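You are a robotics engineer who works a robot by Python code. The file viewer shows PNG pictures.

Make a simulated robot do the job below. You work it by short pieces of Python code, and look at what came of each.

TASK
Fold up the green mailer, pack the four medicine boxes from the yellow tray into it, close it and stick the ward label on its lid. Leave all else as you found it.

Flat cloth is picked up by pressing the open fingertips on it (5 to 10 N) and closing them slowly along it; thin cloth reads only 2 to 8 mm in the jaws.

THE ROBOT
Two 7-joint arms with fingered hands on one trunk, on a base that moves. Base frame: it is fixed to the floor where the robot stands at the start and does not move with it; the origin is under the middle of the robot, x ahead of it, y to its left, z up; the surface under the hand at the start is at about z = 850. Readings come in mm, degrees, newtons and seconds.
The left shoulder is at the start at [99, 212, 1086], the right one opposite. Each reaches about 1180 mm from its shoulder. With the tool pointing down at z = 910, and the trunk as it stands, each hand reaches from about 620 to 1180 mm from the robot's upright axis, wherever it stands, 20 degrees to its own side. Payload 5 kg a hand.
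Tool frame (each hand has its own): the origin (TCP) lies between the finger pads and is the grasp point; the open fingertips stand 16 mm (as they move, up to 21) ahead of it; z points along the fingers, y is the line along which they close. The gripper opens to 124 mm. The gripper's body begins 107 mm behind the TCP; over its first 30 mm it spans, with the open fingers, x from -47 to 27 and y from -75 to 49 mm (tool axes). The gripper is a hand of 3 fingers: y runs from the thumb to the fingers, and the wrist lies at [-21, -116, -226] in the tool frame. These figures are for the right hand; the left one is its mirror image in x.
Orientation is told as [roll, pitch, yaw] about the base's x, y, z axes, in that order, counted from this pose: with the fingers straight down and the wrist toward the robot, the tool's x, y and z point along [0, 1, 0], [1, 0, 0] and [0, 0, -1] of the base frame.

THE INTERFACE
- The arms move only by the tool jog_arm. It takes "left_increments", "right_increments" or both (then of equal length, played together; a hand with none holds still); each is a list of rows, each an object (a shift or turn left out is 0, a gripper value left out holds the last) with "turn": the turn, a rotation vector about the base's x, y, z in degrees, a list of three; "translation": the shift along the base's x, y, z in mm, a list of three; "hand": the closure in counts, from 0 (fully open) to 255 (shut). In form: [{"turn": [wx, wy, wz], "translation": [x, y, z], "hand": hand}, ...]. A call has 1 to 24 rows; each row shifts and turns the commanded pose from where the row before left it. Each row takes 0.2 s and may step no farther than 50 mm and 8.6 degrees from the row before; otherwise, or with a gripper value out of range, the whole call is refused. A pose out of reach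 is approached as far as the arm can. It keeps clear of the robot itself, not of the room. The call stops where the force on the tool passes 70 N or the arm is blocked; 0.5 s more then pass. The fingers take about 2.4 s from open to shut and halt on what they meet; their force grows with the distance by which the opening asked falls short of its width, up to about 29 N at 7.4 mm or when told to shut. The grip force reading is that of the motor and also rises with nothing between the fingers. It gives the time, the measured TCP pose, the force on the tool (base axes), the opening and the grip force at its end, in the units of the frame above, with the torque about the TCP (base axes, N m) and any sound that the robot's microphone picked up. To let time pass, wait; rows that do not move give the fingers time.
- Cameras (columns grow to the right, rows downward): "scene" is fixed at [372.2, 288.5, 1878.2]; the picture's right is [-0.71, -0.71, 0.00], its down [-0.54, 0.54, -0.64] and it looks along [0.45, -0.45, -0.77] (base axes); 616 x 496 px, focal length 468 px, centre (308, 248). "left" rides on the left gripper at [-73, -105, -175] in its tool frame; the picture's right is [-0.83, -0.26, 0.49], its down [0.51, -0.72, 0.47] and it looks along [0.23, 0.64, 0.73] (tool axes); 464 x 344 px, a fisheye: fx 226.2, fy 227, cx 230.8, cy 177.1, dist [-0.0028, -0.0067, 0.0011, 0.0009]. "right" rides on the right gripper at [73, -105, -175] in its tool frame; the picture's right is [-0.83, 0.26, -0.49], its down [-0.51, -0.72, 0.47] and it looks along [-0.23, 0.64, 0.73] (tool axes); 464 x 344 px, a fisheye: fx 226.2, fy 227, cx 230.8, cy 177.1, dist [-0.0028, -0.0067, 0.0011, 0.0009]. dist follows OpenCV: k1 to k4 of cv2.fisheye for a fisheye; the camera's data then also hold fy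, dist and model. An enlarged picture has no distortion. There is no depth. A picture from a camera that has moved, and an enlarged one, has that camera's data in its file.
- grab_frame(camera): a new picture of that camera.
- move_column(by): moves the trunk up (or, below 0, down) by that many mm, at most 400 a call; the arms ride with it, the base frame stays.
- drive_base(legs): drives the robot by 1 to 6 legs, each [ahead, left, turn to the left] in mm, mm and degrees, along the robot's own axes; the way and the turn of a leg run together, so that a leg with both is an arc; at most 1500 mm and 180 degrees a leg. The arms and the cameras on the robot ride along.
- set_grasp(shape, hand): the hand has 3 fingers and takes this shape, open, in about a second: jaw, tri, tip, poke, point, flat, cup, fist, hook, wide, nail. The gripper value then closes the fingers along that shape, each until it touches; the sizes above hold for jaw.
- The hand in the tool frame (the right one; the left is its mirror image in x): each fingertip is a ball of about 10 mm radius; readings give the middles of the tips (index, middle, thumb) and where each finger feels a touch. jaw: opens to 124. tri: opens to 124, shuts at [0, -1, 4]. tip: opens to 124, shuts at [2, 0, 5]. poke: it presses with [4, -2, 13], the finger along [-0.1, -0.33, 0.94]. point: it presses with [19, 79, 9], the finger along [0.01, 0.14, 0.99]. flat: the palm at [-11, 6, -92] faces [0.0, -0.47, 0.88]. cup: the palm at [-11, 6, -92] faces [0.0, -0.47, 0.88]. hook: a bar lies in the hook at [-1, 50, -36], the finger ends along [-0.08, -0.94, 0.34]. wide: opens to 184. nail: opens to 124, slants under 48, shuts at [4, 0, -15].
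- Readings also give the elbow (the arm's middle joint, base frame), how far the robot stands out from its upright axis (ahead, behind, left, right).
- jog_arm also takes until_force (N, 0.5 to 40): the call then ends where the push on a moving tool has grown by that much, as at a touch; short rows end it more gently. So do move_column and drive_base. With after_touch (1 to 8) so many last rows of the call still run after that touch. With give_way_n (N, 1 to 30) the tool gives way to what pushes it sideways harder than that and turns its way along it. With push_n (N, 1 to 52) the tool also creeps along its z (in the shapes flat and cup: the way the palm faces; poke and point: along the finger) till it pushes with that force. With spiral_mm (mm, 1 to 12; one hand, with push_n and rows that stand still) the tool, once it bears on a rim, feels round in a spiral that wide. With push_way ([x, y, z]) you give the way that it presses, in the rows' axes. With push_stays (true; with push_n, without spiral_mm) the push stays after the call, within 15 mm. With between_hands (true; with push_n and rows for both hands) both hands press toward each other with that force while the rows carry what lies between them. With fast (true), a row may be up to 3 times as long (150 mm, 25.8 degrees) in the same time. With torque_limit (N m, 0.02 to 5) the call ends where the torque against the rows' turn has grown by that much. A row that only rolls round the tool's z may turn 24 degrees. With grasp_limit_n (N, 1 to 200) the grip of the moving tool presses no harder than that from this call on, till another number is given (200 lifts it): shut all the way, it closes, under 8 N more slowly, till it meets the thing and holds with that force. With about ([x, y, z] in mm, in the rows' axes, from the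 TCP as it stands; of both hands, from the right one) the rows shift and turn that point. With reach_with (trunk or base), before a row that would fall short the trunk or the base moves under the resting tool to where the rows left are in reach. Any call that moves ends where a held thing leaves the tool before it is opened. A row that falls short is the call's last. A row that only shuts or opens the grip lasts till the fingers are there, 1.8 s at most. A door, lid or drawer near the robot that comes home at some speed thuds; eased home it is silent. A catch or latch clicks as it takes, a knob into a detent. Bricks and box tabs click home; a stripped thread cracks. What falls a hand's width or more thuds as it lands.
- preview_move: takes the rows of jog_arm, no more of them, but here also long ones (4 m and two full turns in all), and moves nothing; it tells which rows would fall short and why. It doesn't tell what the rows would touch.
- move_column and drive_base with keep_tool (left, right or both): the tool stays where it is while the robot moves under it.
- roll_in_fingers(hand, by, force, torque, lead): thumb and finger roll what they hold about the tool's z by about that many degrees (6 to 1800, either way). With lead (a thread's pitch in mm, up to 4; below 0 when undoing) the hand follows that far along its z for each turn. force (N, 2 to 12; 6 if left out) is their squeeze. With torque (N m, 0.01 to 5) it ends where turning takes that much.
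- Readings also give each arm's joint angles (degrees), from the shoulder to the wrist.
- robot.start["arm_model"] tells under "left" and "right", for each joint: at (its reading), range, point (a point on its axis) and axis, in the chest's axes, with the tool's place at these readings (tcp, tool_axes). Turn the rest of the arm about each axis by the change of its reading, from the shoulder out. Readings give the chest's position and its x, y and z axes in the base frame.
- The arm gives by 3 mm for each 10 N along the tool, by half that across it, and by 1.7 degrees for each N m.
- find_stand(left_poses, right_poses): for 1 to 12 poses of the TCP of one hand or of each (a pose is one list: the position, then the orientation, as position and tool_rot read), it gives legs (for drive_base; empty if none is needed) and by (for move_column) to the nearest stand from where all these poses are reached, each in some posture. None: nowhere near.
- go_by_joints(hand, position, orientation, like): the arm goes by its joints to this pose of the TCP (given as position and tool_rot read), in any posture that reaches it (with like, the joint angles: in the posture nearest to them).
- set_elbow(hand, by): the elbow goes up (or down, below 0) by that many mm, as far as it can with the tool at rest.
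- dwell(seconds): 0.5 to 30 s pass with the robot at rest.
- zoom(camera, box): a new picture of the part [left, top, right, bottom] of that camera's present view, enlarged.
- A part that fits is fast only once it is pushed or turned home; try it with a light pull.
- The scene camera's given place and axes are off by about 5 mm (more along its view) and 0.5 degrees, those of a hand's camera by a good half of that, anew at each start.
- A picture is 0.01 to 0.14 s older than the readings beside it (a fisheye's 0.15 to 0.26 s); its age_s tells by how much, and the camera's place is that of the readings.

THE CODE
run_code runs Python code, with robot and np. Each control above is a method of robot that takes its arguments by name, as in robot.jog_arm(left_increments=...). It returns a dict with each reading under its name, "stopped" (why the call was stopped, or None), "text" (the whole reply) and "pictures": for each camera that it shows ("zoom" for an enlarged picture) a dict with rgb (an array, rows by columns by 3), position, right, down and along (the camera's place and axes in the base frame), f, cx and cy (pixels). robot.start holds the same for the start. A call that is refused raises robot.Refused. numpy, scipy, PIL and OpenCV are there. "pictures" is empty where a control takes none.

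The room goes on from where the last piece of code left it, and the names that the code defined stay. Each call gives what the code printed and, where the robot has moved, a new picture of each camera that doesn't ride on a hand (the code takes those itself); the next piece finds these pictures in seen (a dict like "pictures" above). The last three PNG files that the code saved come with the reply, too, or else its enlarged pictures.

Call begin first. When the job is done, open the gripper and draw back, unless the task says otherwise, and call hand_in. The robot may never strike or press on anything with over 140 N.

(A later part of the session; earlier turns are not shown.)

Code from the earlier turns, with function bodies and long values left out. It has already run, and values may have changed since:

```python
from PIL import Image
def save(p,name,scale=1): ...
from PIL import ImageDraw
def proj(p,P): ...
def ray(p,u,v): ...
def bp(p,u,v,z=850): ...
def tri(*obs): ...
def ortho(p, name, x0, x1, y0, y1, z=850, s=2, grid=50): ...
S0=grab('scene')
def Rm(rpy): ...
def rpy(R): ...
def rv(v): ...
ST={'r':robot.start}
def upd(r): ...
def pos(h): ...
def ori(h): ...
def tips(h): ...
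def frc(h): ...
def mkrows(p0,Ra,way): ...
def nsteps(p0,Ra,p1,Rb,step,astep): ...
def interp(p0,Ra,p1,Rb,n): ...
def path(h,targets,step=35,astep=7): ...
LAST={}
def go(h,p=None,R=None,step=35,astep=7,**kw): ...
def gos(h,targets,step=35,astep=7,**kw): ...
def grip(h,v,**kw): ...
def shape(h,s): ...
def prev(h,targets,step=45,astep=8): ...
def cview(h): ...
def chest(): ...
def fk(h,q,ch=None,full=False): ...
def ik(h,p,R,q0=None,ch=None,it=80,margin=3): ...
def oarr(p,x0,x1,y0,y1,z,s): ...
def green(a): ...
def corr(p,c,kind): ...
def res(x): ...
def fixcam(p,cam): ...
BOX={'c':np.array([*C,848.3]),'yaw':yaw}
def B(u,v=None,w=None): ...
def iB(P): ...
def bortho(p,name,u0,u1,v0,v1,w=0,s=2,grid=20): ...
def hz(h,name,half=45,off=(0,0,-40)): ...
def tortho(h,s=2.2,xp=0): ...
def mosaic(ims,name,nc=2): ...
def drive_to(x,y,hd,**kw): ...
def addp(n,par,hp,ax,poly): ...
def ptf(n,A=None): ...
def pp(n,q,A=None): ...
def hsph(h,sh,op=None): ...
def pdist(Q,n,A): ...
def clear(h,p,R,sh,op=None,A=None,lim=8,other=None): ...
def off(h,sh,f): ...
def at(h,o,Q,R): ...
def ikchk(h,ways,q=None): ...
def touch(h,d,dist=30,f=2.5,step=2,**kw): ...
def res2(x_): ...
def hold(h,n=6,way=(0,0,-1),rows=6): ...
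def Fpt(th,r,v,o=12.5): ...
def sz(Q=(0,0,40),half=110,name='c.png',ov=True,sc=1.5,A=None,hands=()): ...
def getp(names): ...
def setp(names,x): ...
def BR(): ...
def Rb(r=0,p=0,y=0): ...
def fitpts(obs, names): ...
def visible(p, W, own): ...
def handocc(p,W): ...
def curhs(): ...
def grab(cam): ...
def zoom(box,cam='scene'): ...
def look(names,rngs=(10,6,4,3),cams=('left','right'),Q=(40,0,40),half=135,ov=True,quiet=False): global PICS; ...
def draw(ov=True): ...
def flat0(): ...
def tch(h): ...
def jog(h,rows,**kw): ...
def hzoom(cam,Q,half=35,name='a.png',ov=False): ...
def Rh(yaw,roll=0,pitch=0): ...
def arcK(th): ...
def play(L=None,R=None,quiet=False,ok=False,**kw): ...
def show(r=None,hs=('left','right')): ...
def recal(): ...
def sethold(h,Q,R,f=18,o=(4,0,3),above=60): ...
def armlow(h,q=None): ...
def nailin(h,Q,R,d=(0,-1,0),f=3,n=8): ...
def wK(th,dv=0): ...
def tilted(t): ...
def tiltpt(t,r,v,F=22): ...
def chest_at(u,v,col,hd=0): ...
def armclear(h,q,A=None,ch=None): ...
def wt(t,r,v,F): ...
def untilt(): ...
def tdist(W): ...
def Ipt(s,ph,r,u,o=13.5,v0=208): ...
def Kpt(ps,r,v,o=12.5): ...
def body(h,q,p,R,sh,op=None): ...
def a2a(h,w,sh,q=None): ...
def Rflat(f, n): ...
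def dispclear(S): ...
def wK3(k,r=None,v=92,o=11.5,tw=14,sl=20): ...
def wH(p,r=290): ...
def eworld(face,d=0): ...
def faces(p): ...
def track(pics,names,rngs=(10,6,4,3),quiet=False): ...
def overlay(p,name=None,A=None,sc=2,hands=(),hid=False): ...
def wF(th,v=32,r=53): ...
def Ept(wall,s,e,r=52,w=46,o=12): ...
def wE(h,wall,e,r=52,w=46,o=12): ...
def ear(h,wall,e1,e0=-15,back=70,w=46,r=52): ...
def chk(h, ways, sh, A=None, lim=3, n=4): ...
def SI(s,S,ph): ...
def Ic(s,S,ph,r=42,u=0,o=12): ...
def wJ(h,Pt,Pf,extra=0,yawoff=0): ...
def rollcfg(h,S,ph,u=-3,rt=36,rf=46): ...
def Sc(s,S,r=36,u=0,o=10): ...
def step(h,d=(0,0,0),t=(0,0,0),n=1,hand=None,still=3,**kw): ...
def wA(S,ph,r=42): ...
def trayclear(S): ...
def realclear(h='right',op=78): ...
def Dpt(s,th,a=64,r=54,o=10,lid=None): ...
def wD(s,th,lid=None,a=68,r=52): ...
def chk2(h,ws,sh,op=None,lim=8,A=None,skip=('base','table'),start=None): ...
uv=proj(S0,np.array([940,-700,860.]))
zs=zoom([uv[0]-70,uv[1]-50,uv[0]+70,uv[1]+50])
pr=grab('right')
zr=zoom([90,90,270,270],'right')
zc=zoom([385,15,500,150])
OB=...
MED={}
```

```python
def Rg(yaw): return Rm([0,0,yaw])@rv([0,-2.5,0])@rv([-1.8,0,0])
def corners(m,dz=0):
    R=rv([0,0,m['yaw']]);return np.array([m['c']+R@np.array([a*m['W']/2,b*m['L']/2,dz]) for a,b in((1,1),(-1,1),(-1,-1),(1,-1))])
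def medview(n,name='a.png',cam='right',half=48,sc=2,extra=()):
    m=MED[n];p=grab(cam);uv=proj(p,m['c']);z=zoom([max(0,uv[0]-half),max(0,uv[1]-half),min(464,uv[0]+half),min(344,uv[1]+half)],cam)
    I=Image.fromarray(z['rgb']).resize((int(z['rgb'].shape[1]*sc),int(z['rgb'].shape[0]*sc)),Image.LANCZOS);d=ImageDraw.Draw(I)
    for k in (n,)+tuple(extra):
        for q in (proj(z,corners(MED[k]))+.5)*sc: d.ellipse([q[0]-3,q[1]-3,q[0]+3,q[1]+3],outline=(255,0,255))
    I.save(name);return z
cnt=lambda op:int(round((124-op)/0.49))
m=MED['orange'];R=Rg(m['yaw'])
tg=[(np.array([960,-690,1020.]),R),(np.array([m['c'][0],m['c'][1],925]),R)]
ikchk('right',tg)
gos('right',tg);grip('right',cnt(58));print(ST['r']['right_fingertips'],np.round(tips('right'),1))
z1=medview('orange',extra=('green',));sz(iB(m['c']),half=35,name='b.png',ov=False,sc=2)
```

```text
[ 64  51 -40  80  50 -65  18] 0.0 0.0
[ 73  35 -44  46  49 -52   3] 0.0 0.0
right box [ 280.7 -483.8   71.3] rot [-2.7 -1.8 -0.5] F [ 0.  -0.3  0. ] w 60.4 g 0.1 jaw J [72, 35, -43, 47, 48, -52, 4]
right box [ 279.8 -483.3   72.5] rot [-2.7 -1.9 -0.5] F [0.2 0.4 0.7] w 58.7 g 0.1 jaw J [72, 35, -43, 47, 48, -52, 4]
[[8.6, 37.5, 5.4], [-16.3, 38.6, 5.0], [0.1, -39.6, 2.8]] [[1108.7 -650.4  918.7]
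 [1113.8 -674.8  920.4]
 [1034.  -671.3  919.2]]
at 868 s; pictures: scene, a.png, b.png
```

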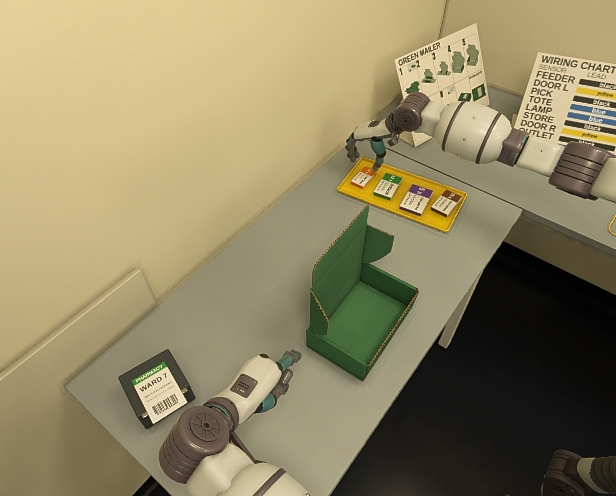

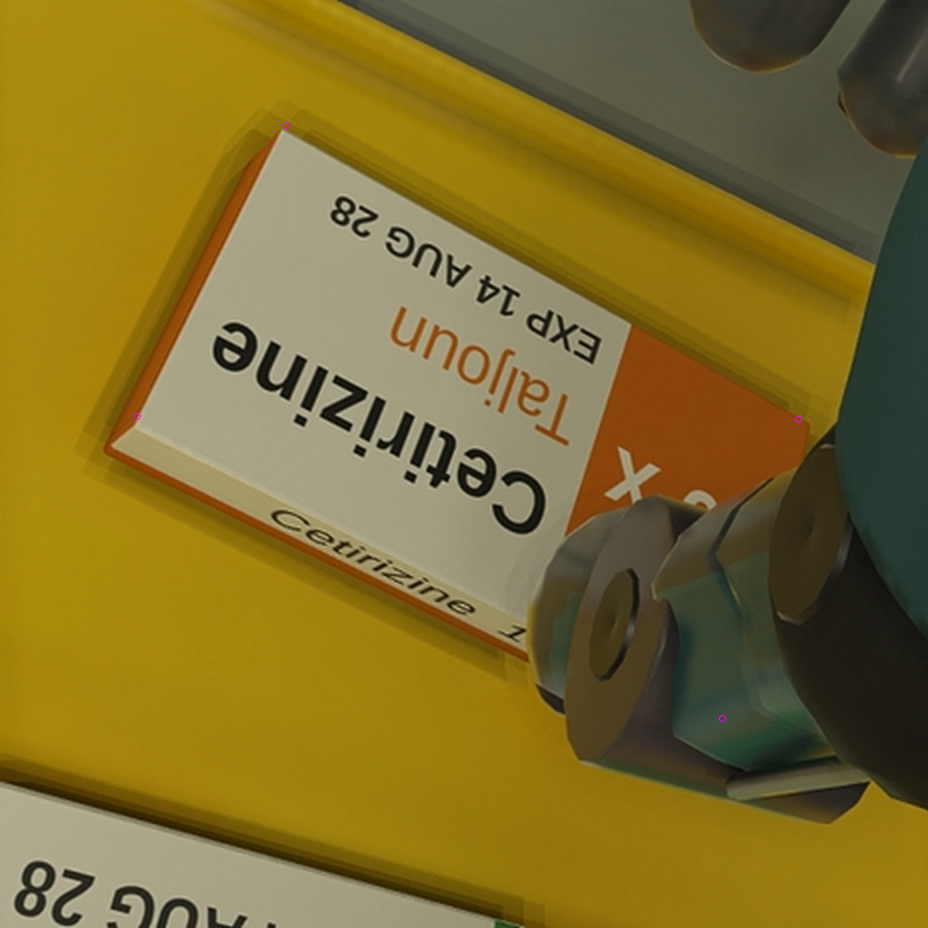

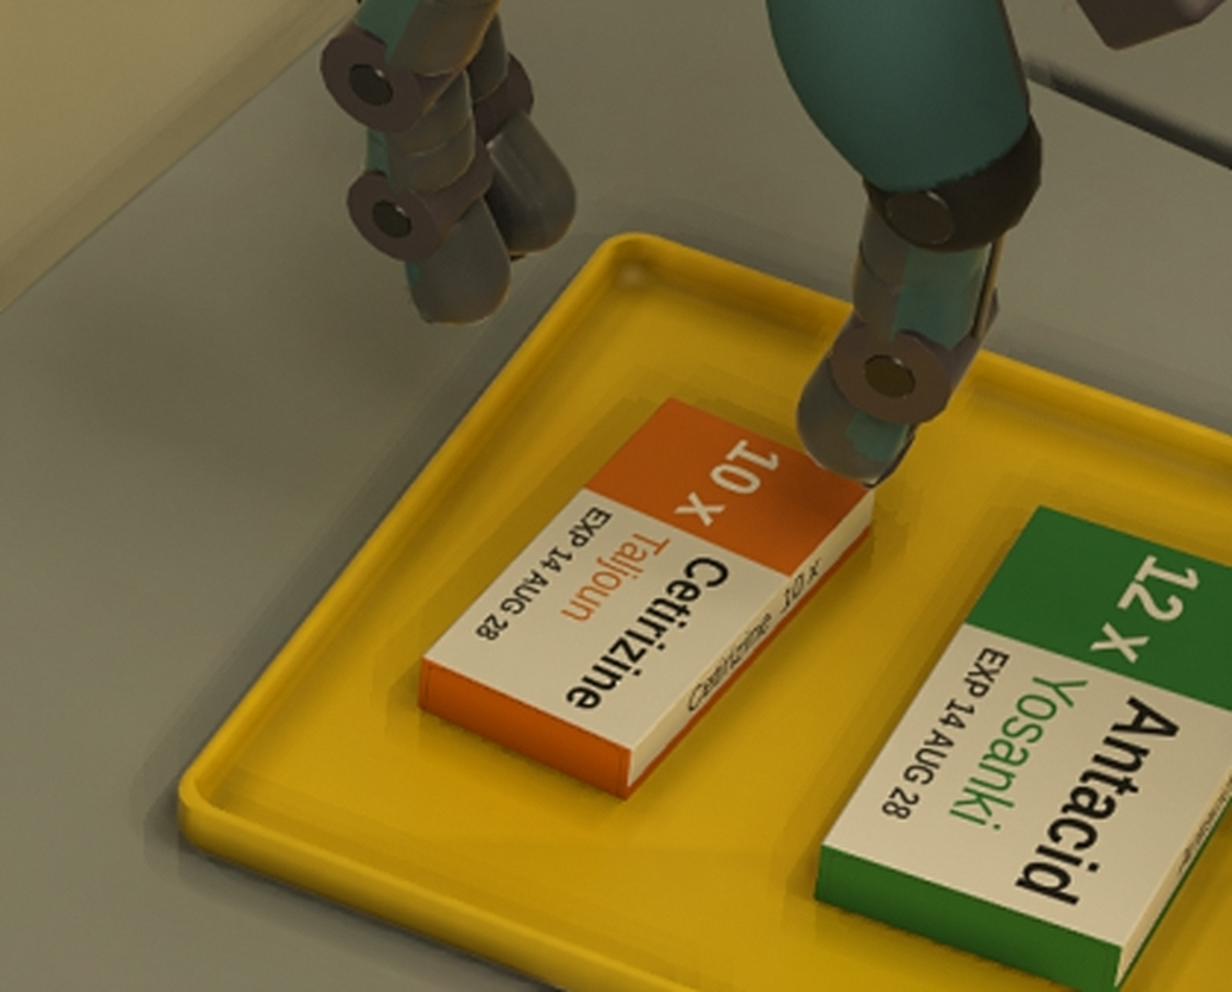

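```python
def Rg(yaw): return Rm([0,0,yaw])@rv([0,-1.0,0])@rv([-1.8,0,0])
def descend(n,dx=0,dy=0,yawoff=0,h='right'):
    m=MED[n];R=Rg(m['yaw']+yawoff);Ry=rv([0,0,m['yaw']+yawoff]);tp=np.array(ST['r'][h+'_fingertips'])
    o=np.array([-1.5,((tp[0,1]+tp[1,1])/2+tp[2,1])/2,tp[:,2].mean()])
    c=m['c']+Ry@np.array([dx,dy,0]);c[2]=m['c'][2]+24
    gos(h,[(c+[0,0,15]-R@o,R),(c-R@o,R)],step=15,quiet=True)
    T=np.array(tips(h));ctr=((T[0]+T[1])/2+T[2])/2;print('tips',T.round(1).tolist(),'err',(ctr-c).round(1))
    r=touch(h,(0,0,-1),dist=32,f=1.5);print(np.round(tips(h),1).tolist(),frc(h),ST['r'].get(h+'_touch') if h+'_touch' in r else None)
descend('orange',dx=-4,dy=-7)
z1=medview('orange');sz(iB(m['c']),half=35,name='b.png',ov=False,sc=2)
```

```text
tips [[1102.9, -655.7, 888.5], [1107.9, -680.1, 889.2], [1028.1, -676.5, 889.2]] err [-1.9  0.1  1.4]
[[1104.0, -655.9, 866.2], [1109.1, -680.3, 867.0], [1029.3, -676.7, 867.2]] [-0.5  0.6 -0.2] None
at 872 s; pictures: scene, a.png, b.png
```

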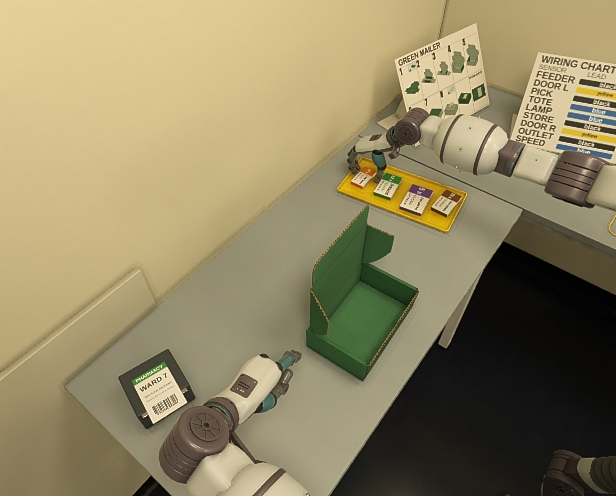

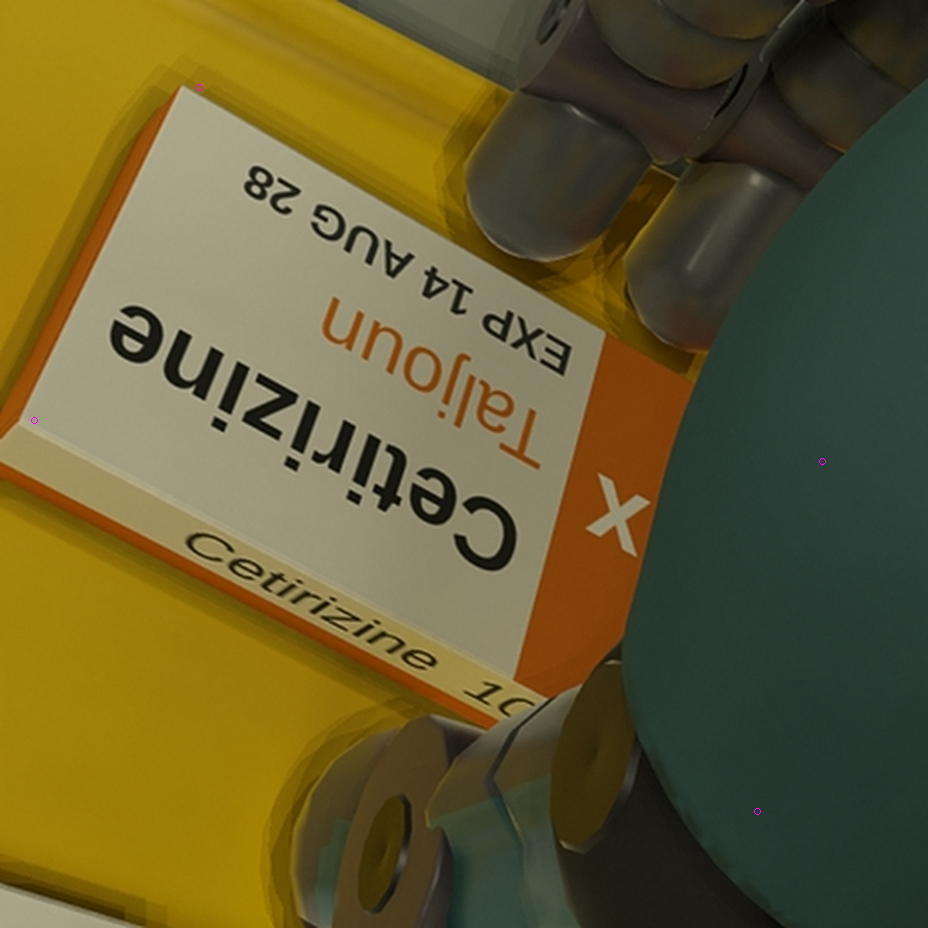

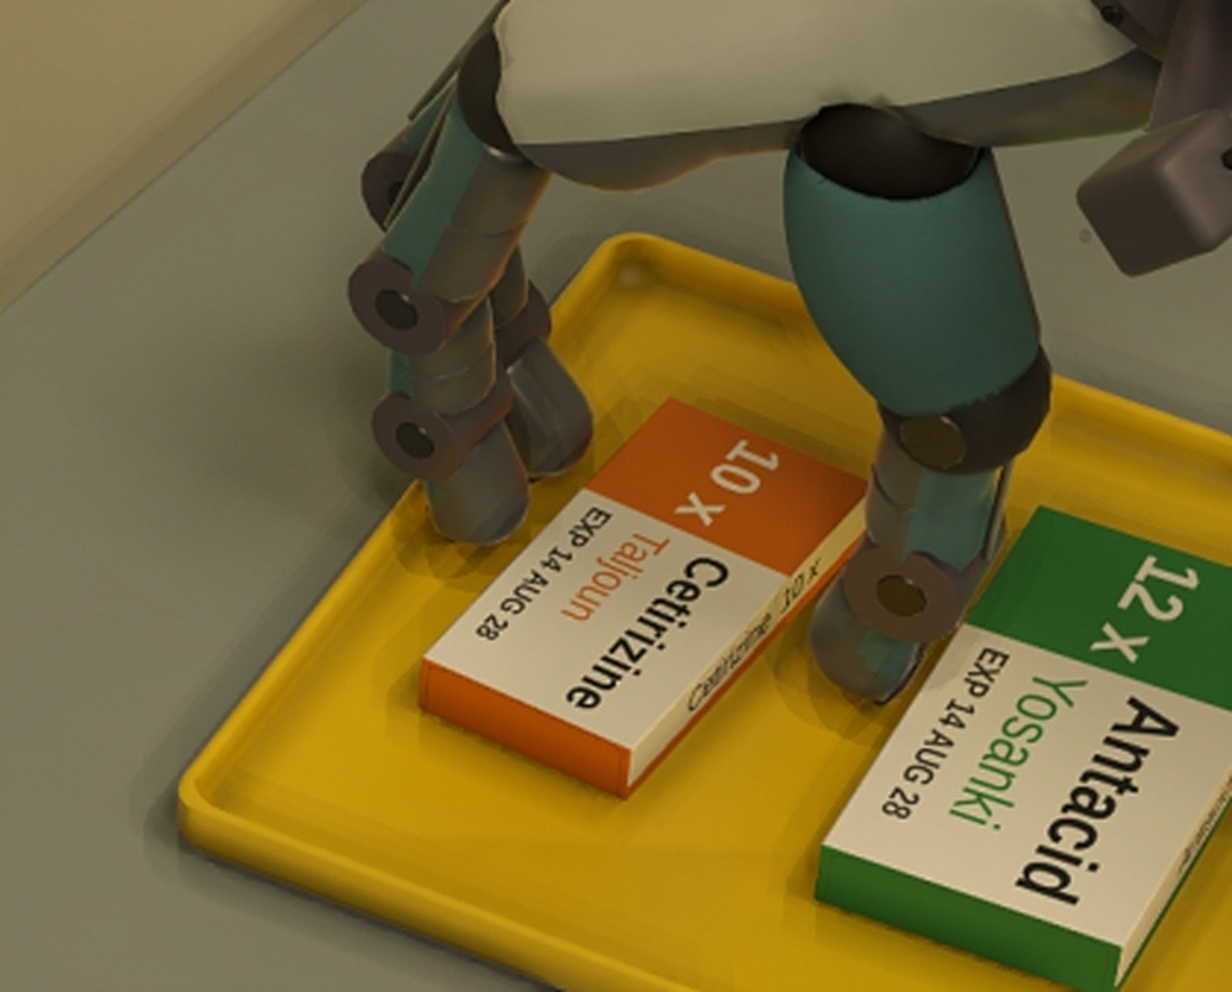

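```python
print(LAST['r']['stopped'])
r=touch('right',(0,0,-1),dist=9,f=2.5,step=1);print(r['stopped'],np.round(tips('right'),1).tolist(),frc('right'),tch('right'))
```

```text
stopped in row 13 (right hand): the force on the tool changed by as much as was asked; the commanded pose now lies on the row's line, as far along as the tool got
stopped in row 3 (right hand): the force on the tool changed by as much as was asked; the commanded pose now lies on the row's line, as far along as the tool got [[1103.8, -655.9, 866.2], [1108.9, -680.3, 867.0], [1029.1, -676.7, 867.2]] [-0.5  0.2  0.1] [None, None, array([ 229.6, -484. ,    3.7])]
at 873 s; pictures: scene
```

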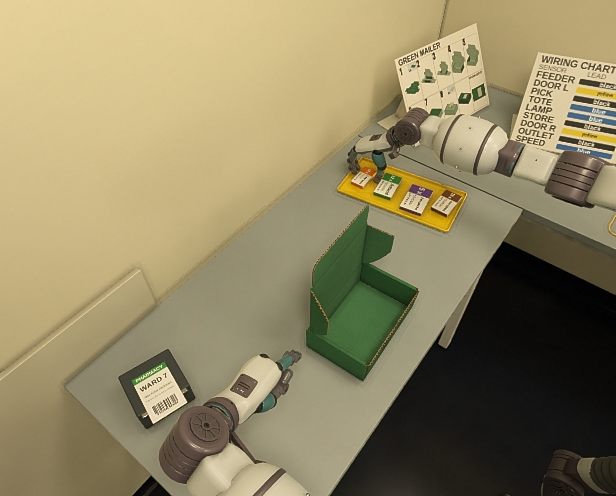

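```python
r=step('right',(0,0,-1.0),(0,1.2,0));print(tch('right'),np.round(tips('right'),1).tolist())
r=upd(robot.jog_arm(right_increments=[{'hand':cnt(30)}],grasp_limit_n=8));show(r,['right']);print(tch('right'),np.round(tips('right'),1).tolist())
r=step('right',(0,0,16),n=4);print(tch('right'))
z1=medview('orange');sz(iB(m['c']),half=35,name='b.png',ov=False,sc=2)
```

```text
[ 275.1 -488.4   19.6] F [ 0.1 -0.   1.6] T [-0.01, 0.07, -0.02] w 58.8 g 0.1  []
[None, None, array([ 230.2, -482.9,    3.4])] [[1104.9, -656.2, 865.2], [1110.0, -680.6, 866.0], [1030.1, -676.9, 867.3]]
right box [ 273.6 -489.    19.4] rot [-0.9 -0.5 -0.7] F [-0.2 -0.2  1.8] w 39.6 g 7.5 jaw J [71, 32, -41, 40, 50, -49, -1]
[array([ 294.7, -480.4,   13.5]), array([ 294.3, -504.5,   15. ]), array([ 248. , -487.8,   13.6])] [[1095.3, -657.3, 865.7], [1099.0, -683.0, 865.1], [1036.2, -676.4, 866.3]]
[ 274.3 -487.7   34.9] F [-0.1  0.5  0. ] T [0.0, 0.02, -0.02] w 38.7 g 7.8  []
[array([ 295.6, -479.2,   29.7]), array([ 295.5, -503.4,   30.5]), array([ 250.7, -487.1,   31. ])]
at 877 s; pictures: scene, a.png, b.png
```

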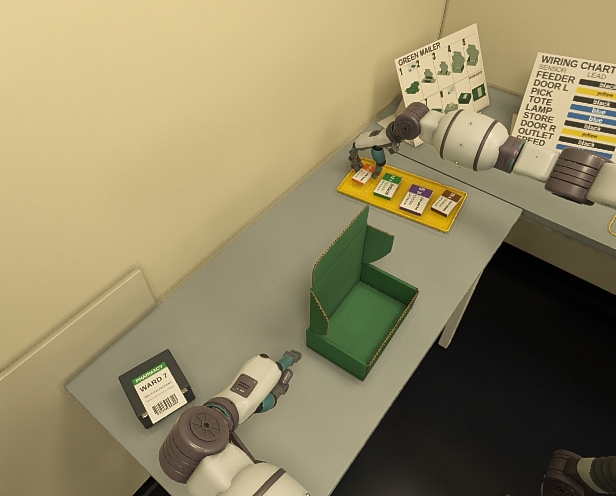

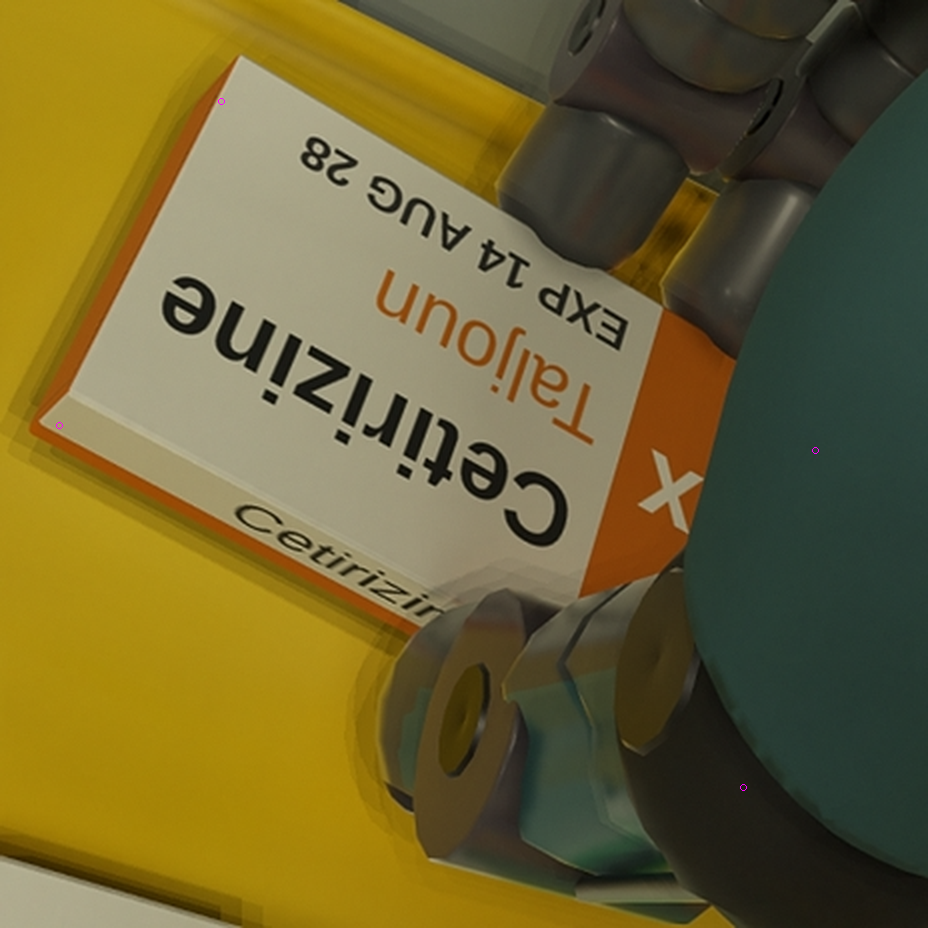

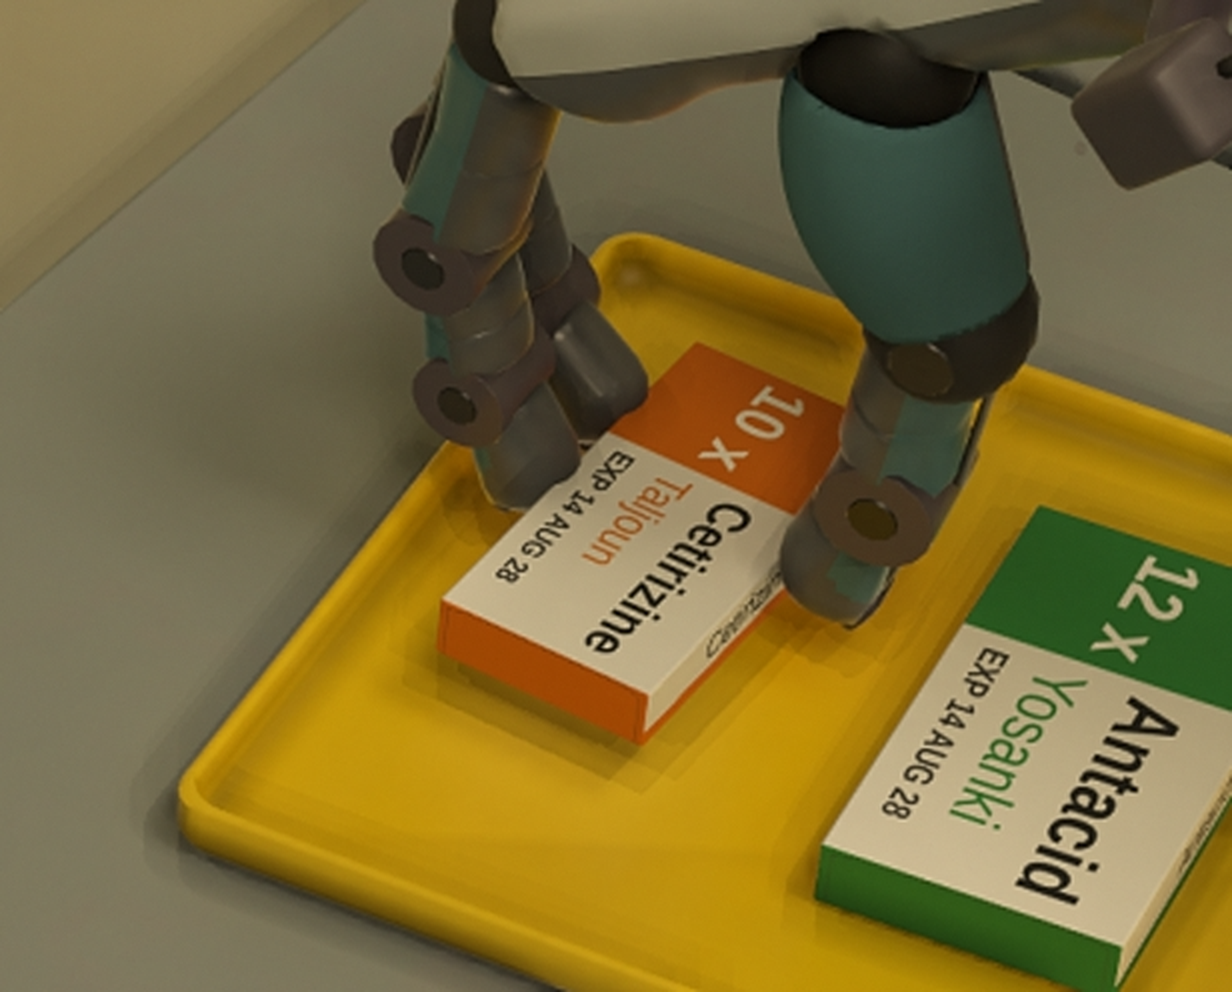

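```python
r=upd(robot.dwell(seconds=2));print(r['right_width'],r['right_grasp_force'],tch('right'))
def inhand(n,z,A,Bc,sc=2,h='right'):
    T=B(np.array(tch(h))) ;zt=T[:,2].mean()+1.0
    a=bp(z,A[0]/sc-.25,A[1]/sc-.25,zt);b=bp(z,Bc[0]/sc-.25,Bc[1]/sc-.25,zt)
    ey=(T[0]-T[1]);ey[2]=0;ey/=np.linalg.norm(ey);ex=(a-b)/np.linalg.norm(a-b);ey2=np.array([-ex[1],ex[0],0])
    c=(a+b)/2-ey2*MED[n]['L']/2
    print('W',np.linalg.norm(a-b).round(1),'yaw',np.degrees(np.arctan2(ex[1],ex[0])).round(1),np.degrees(np.arctan2(-ey[0],ey[1])).round(1),'c',c,'tool',ori(h).T@(c-pos(h)))
    return ori(h).T@(c-pos(h)),np.degrees(np.arctan2(ex[1],ex[0]))
o_in,yw=inhand('orange',z1,(238,55),(70,393))
Rpl=rv([0,0,BOX['yaw']-yw])@ori('right')
ws=[(pos('right')+[0,0,50],ori('right')),at('right',o_in,(60,-400,90),Rpl),at('right',o_in,(-75,-240,125),Rpl),at('right',o_in,(-70,-62,125),Rpl),at('right',o_in,(0,-62,115),Rpl),at('right',o_in,(2,-62,22),Rpl)]
print(chk2('right',ws,'jaw',45,lim=12));ikchk('right',ws)
```

```text
39.2 8.2 [array([ 295.3, -479. ,   29.5]), array([ 295.1, -504.3,   30.2]), array([ 250.5, -488.2,   31. ])]
W 43.9 yaw 9.5 9.4 c [1065.6 -662.4  882. ] tool [ 8.  -1.3  3.4]
{'lid:md1': 5.8, 'lid:md2': 5.8, 'K:md1': 5.9, 'K:md2': 5.9}
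[ 73  35 -42  47  50 -55   3] 0.0 0.0
[ 52  57 -42 100  44 -63  35] 0.0 0.0
[ 54  58 -51 126  34 -80  59] 0.0 0.0
[ 73  40 -75 122  31 -90  76] 0.0 0.0
[ 78  38 -78 112  33 -82  73] 0.0 0.0
[ 71  37 -79 106  26 -77  74] 0.0 0.0
at 879 s; pictures: scene
```

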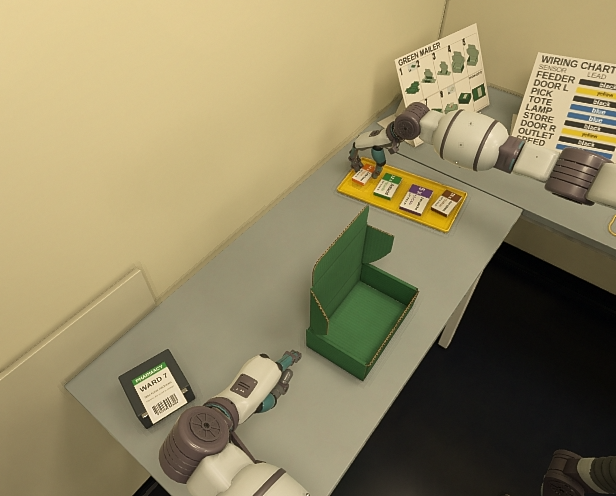

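```python
Rt=rv([0,0,15])@Rpl
ws=[(pos('right')+[0,0,50],ori('right')),at('right',o_in,(60,-400,90),Rt),at('right',o_in,(-70,-250,120),Rt),at('right',o_in,(-68,-62,120),Rt),at('right',o_in,(-8,-58,110),Rpl),at('right',o_in,(-6,-60,35),Rpl)]
print(chk2('right',ws,'jaw',45,lim=12))
gos('right',ws,step=25)
print(tch('right'))
MED['orange']['c']=pos('right')+ori('right')@o_in;MED['orange']['yaw']=BOX['yaw']
look(['x','y','yaw'],Q=(0,-30,50),half=110)
```

```text
{'DR:md1': 8.4, 'DR:md2': 8.4}
right box [ -6.9 -68.5  38.6] rot [-0.6 -0.6 -0.2] F [0.6 0.4 0.3] w 38.0 g 8.2 jaw J [51, 29, -52, 109, 16, -85, 55]
[array([ 14.2, -60.1,  34.1]), array([ 14.4, -83.8,  33.4]), array([-30.7, -68.7,  33.7])]
{'x': 714.6, 'y': -237.9, 'yaw': 9.8} n 1254 med 0.39
at 887 s; pictures: scene, a.png, b.png, c.png
```

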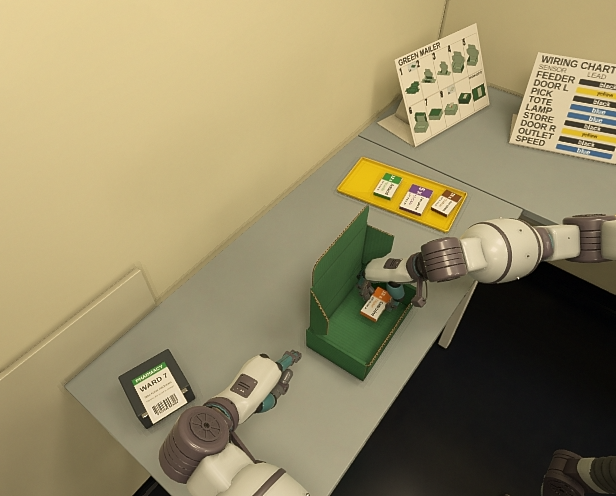

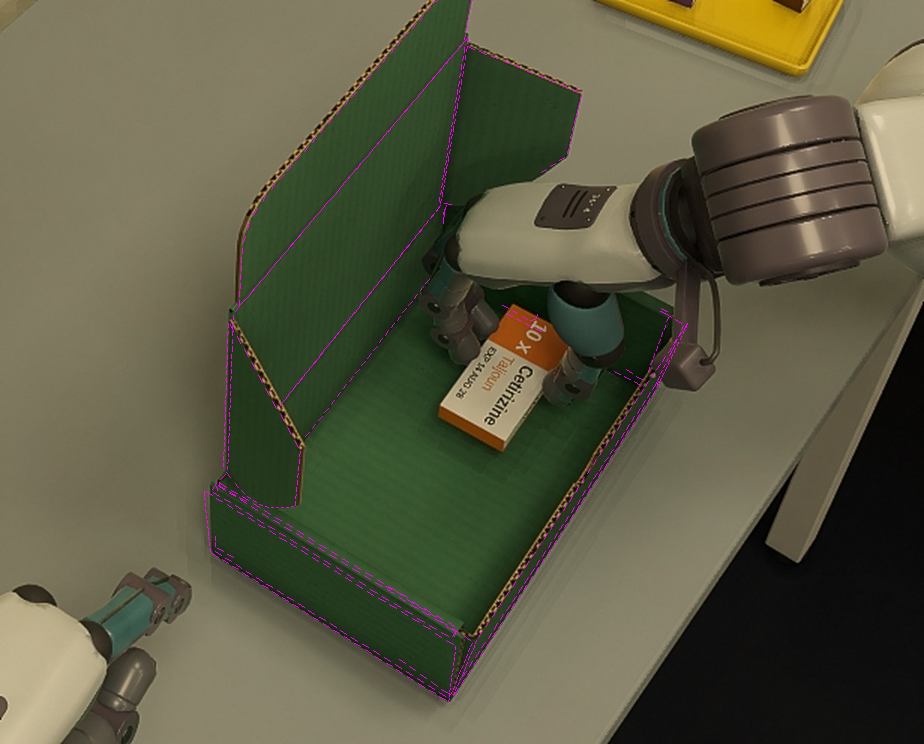

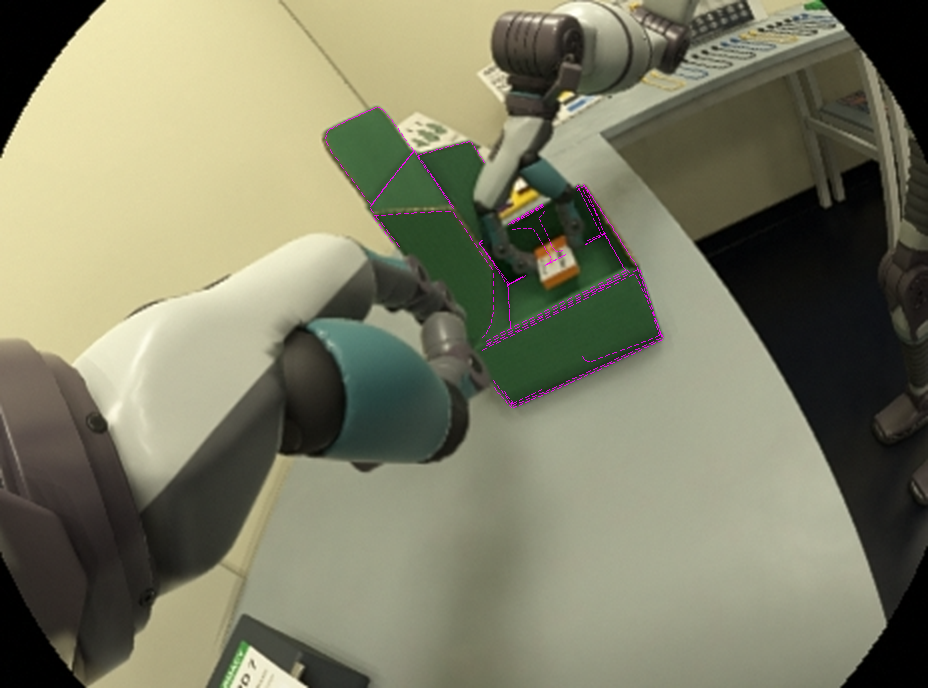

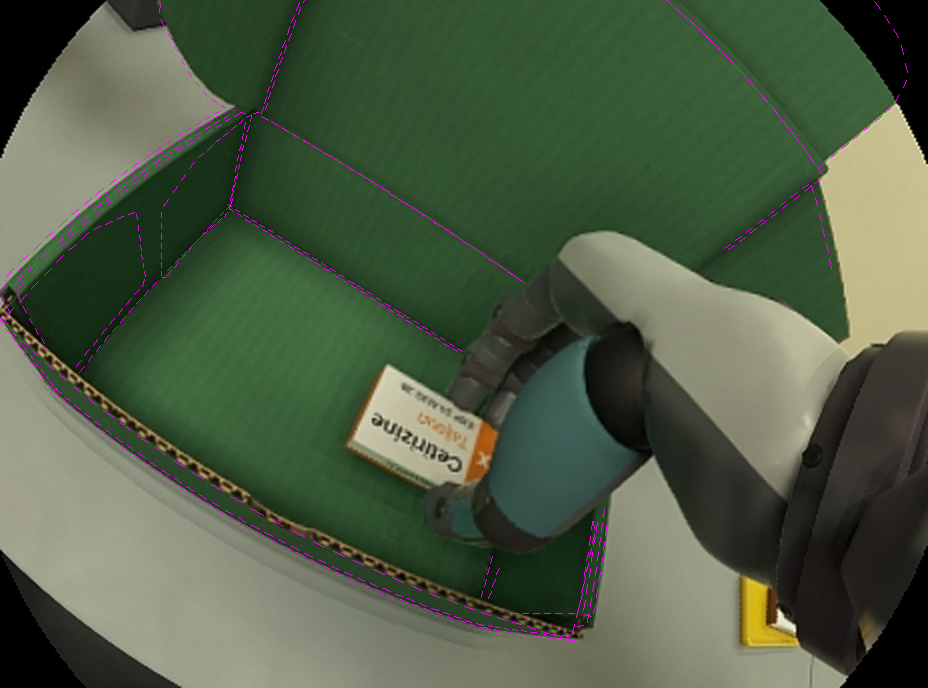

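```python
r=touch('right',(0,0,-1),dist=28,f=2.0,step=1.5);print(r['stopped'] is not None,tch('right'),frc('right'))
grip('right',cnt(52))
ws=[(pos('right')+[0,0,40],ori('right')),(B(-15,-62,120),ori('right'))]
gos('right',ws,quiet=True)
def leave():
    gos('right',[(B(-75,-62,130),Rb(0,0,15)),(B(-75,-250,130),Rb(0,0,15))],quiet=True)
leave()
m=MED['purple'];R=Rg(m['yaw'])
gos('right',[(B(-20,-400,130),R),(np.array([m['c'][0]-5,m['c'][1]+10,925]),R)]);grip('right',cnt(80))
z1=medview('purple',half=62,extra=('brown','green'));sz((0,-30,20),half=70,name='b.png',ov=False);sz(iB(m['c']),half=45,name='c.png',ov=False)
```

```text
True [array([ 15.6, -59.2,  14. ]), array([ 16. , -82.2,  15.6]), array([-29. , -66.4,  15.1])] [-0.4  0.5  0.7]
right box [ -5.3 -66.7  19.3] rot [-0.6 -0.6 -0.1] F [-1.3  0.3  0.9] w 51.6 g 0.1 jaw J [50, 29, -53, 107, 15, -83, 55]
right box [  86.2 -474.6   74.1] rot [-0.9 -1.6  6.8] F [-0.6  0.1 -0.3] w 52.0 g 0.0 jaw J [48, 56, -35, 89, 53, -56, 14]
right box [  86.6 -474.5   73.8] rot [-0.9 -1.6  6.8] F [-0.5  0.3  0. ] w 78.2 g 0.1 jaw J [48, 56, -35, 89, 53, -56, 14]
at 899 s; pictures: scene, a.png, b.png, c.png
```

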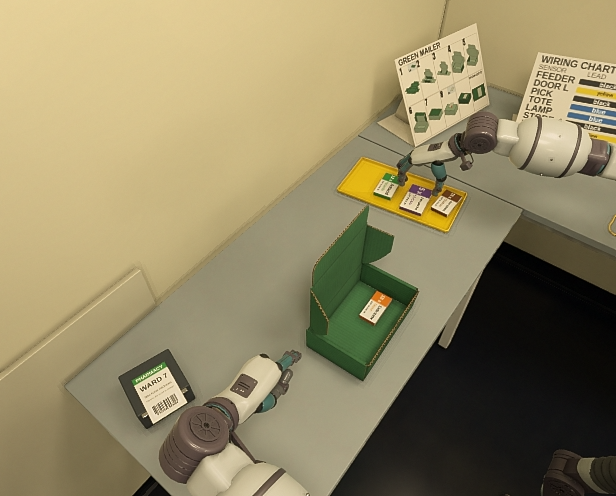

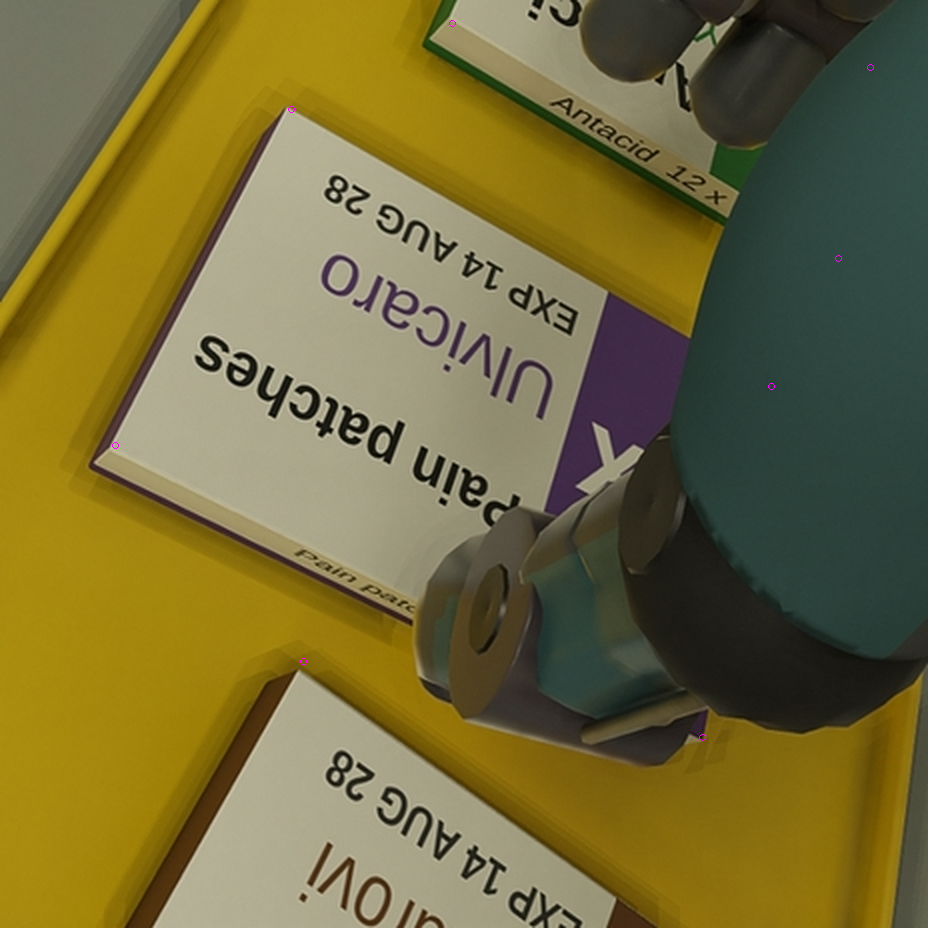

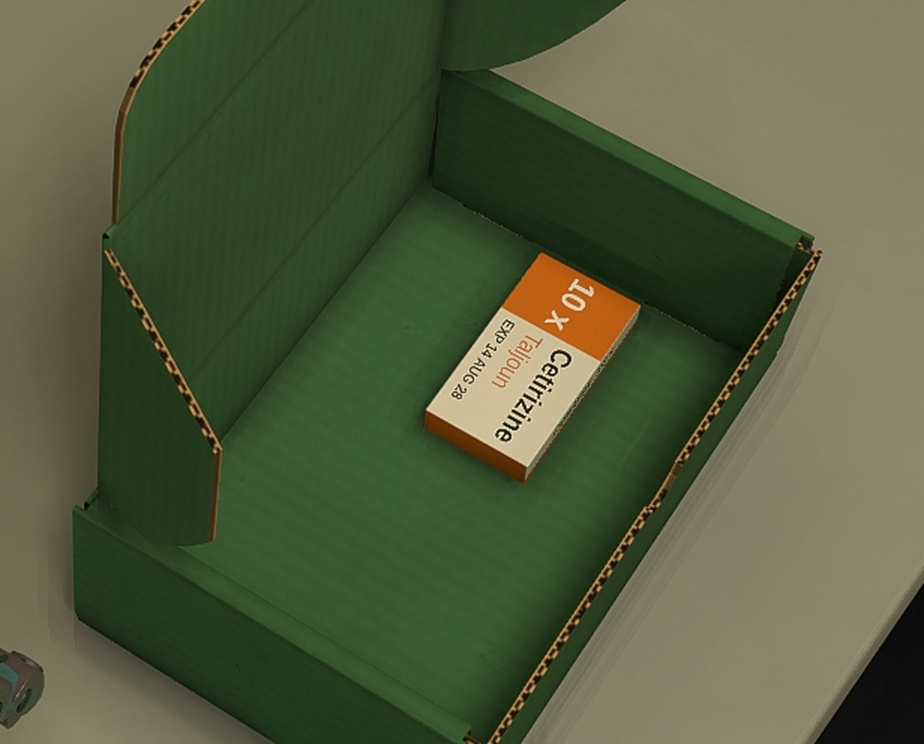

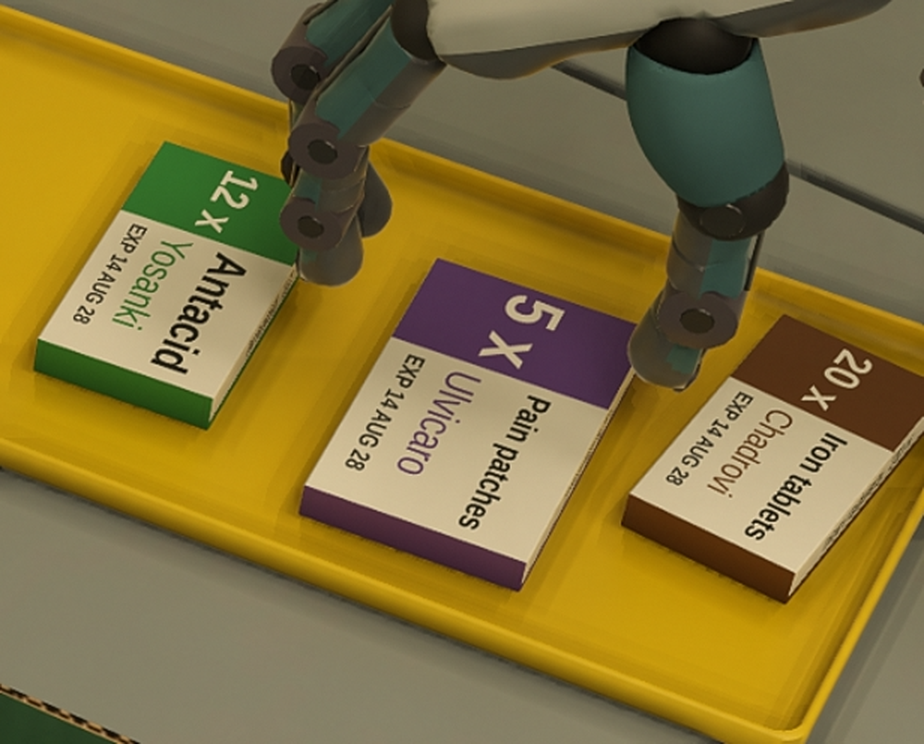

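```python
def Rg(yaw): return Rm([0,0,yaw])@rv([0,-1.0,0])@rv([-0.8,0,0])
def pick(n,dx,dy,W,yawoff=0):
    descend(n,dx=dx,dy=dy,yawoff=yawoff)
    T=np.array(tips('right'));print(tch('right'))
    if T[:,2].max()>869:
        r=touch('right',(0,0,-1),dist=12,f=2.5,step=1);T=np.array(tips('right'));print(T.round(1).tolist(),tch('right'))
    if T[:,2].max()>869: print('NOT DOWN');return False
    r=step('right',(0,0,-0.7))
    r=upd(robot.jog_arm(right_increments=[{'hand':max(0,cnt(W-15))}],grasp_limit_n=8));show(r,['right']);print(tch('right'))
    r=step('right',(0,0,16),n=4);print(tch('right'));return True
MED['purple']['c']+=np.array([-0.5,0.7,0])
pick('purple',dx=0.5,dy=35,W=70)
MED['purple']['c']+=np.array([0,0,16])
z1=medview('purple',half=66);sz(iB(m['c']),half=45,name='b.png',ov=False)
```

```text
tips [[922.5, -640.4, 888.0], [929.7, -663.1, 888.9], [828.2, -677.3, 889.0]] err [0.9 0.9 1.1]
[[921.7, -642.0, 866.3], [928.9, -664.7, 867.2], [827.4, -678.9, 867.5]] [-0.4  0.3  0.9] [None, None, [4.8, -57.7, 14.7]]
[None, None, array([  29.3, -449.6,    4.4])]
[  86.9 -447.5   20.1] F [-0.1  0.1  0.4] T [-0.02, 0.0, -0.05] w 78.6 g 0.1  []
right box [  86.4 -447.5   20.3] rot [-1.2 -0.6  6.6] F [-0.  -0.2  2.2] w 64.7 g 7.5 jaw J [47, 53, -36, 87, 48, -55, 16]
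[array([ 120.2, -434.8,   15.5]), array([ 122.2, -459. ,   17. ]), array([  47.7, -451.4,   13.2])]
[  87.3 -446.6   35. ] F [0.4 0.  0. ] T [0.02, -0.03, -0.02] w 63.9 g 8.5  []
[array([ 121.5, -434.5,   30.4]), array([ 122.8, -457.1,   31.4]), array([  52. , -450.5,   31. ])]
at 907 s; pictures: scene, a.png, b.png
```

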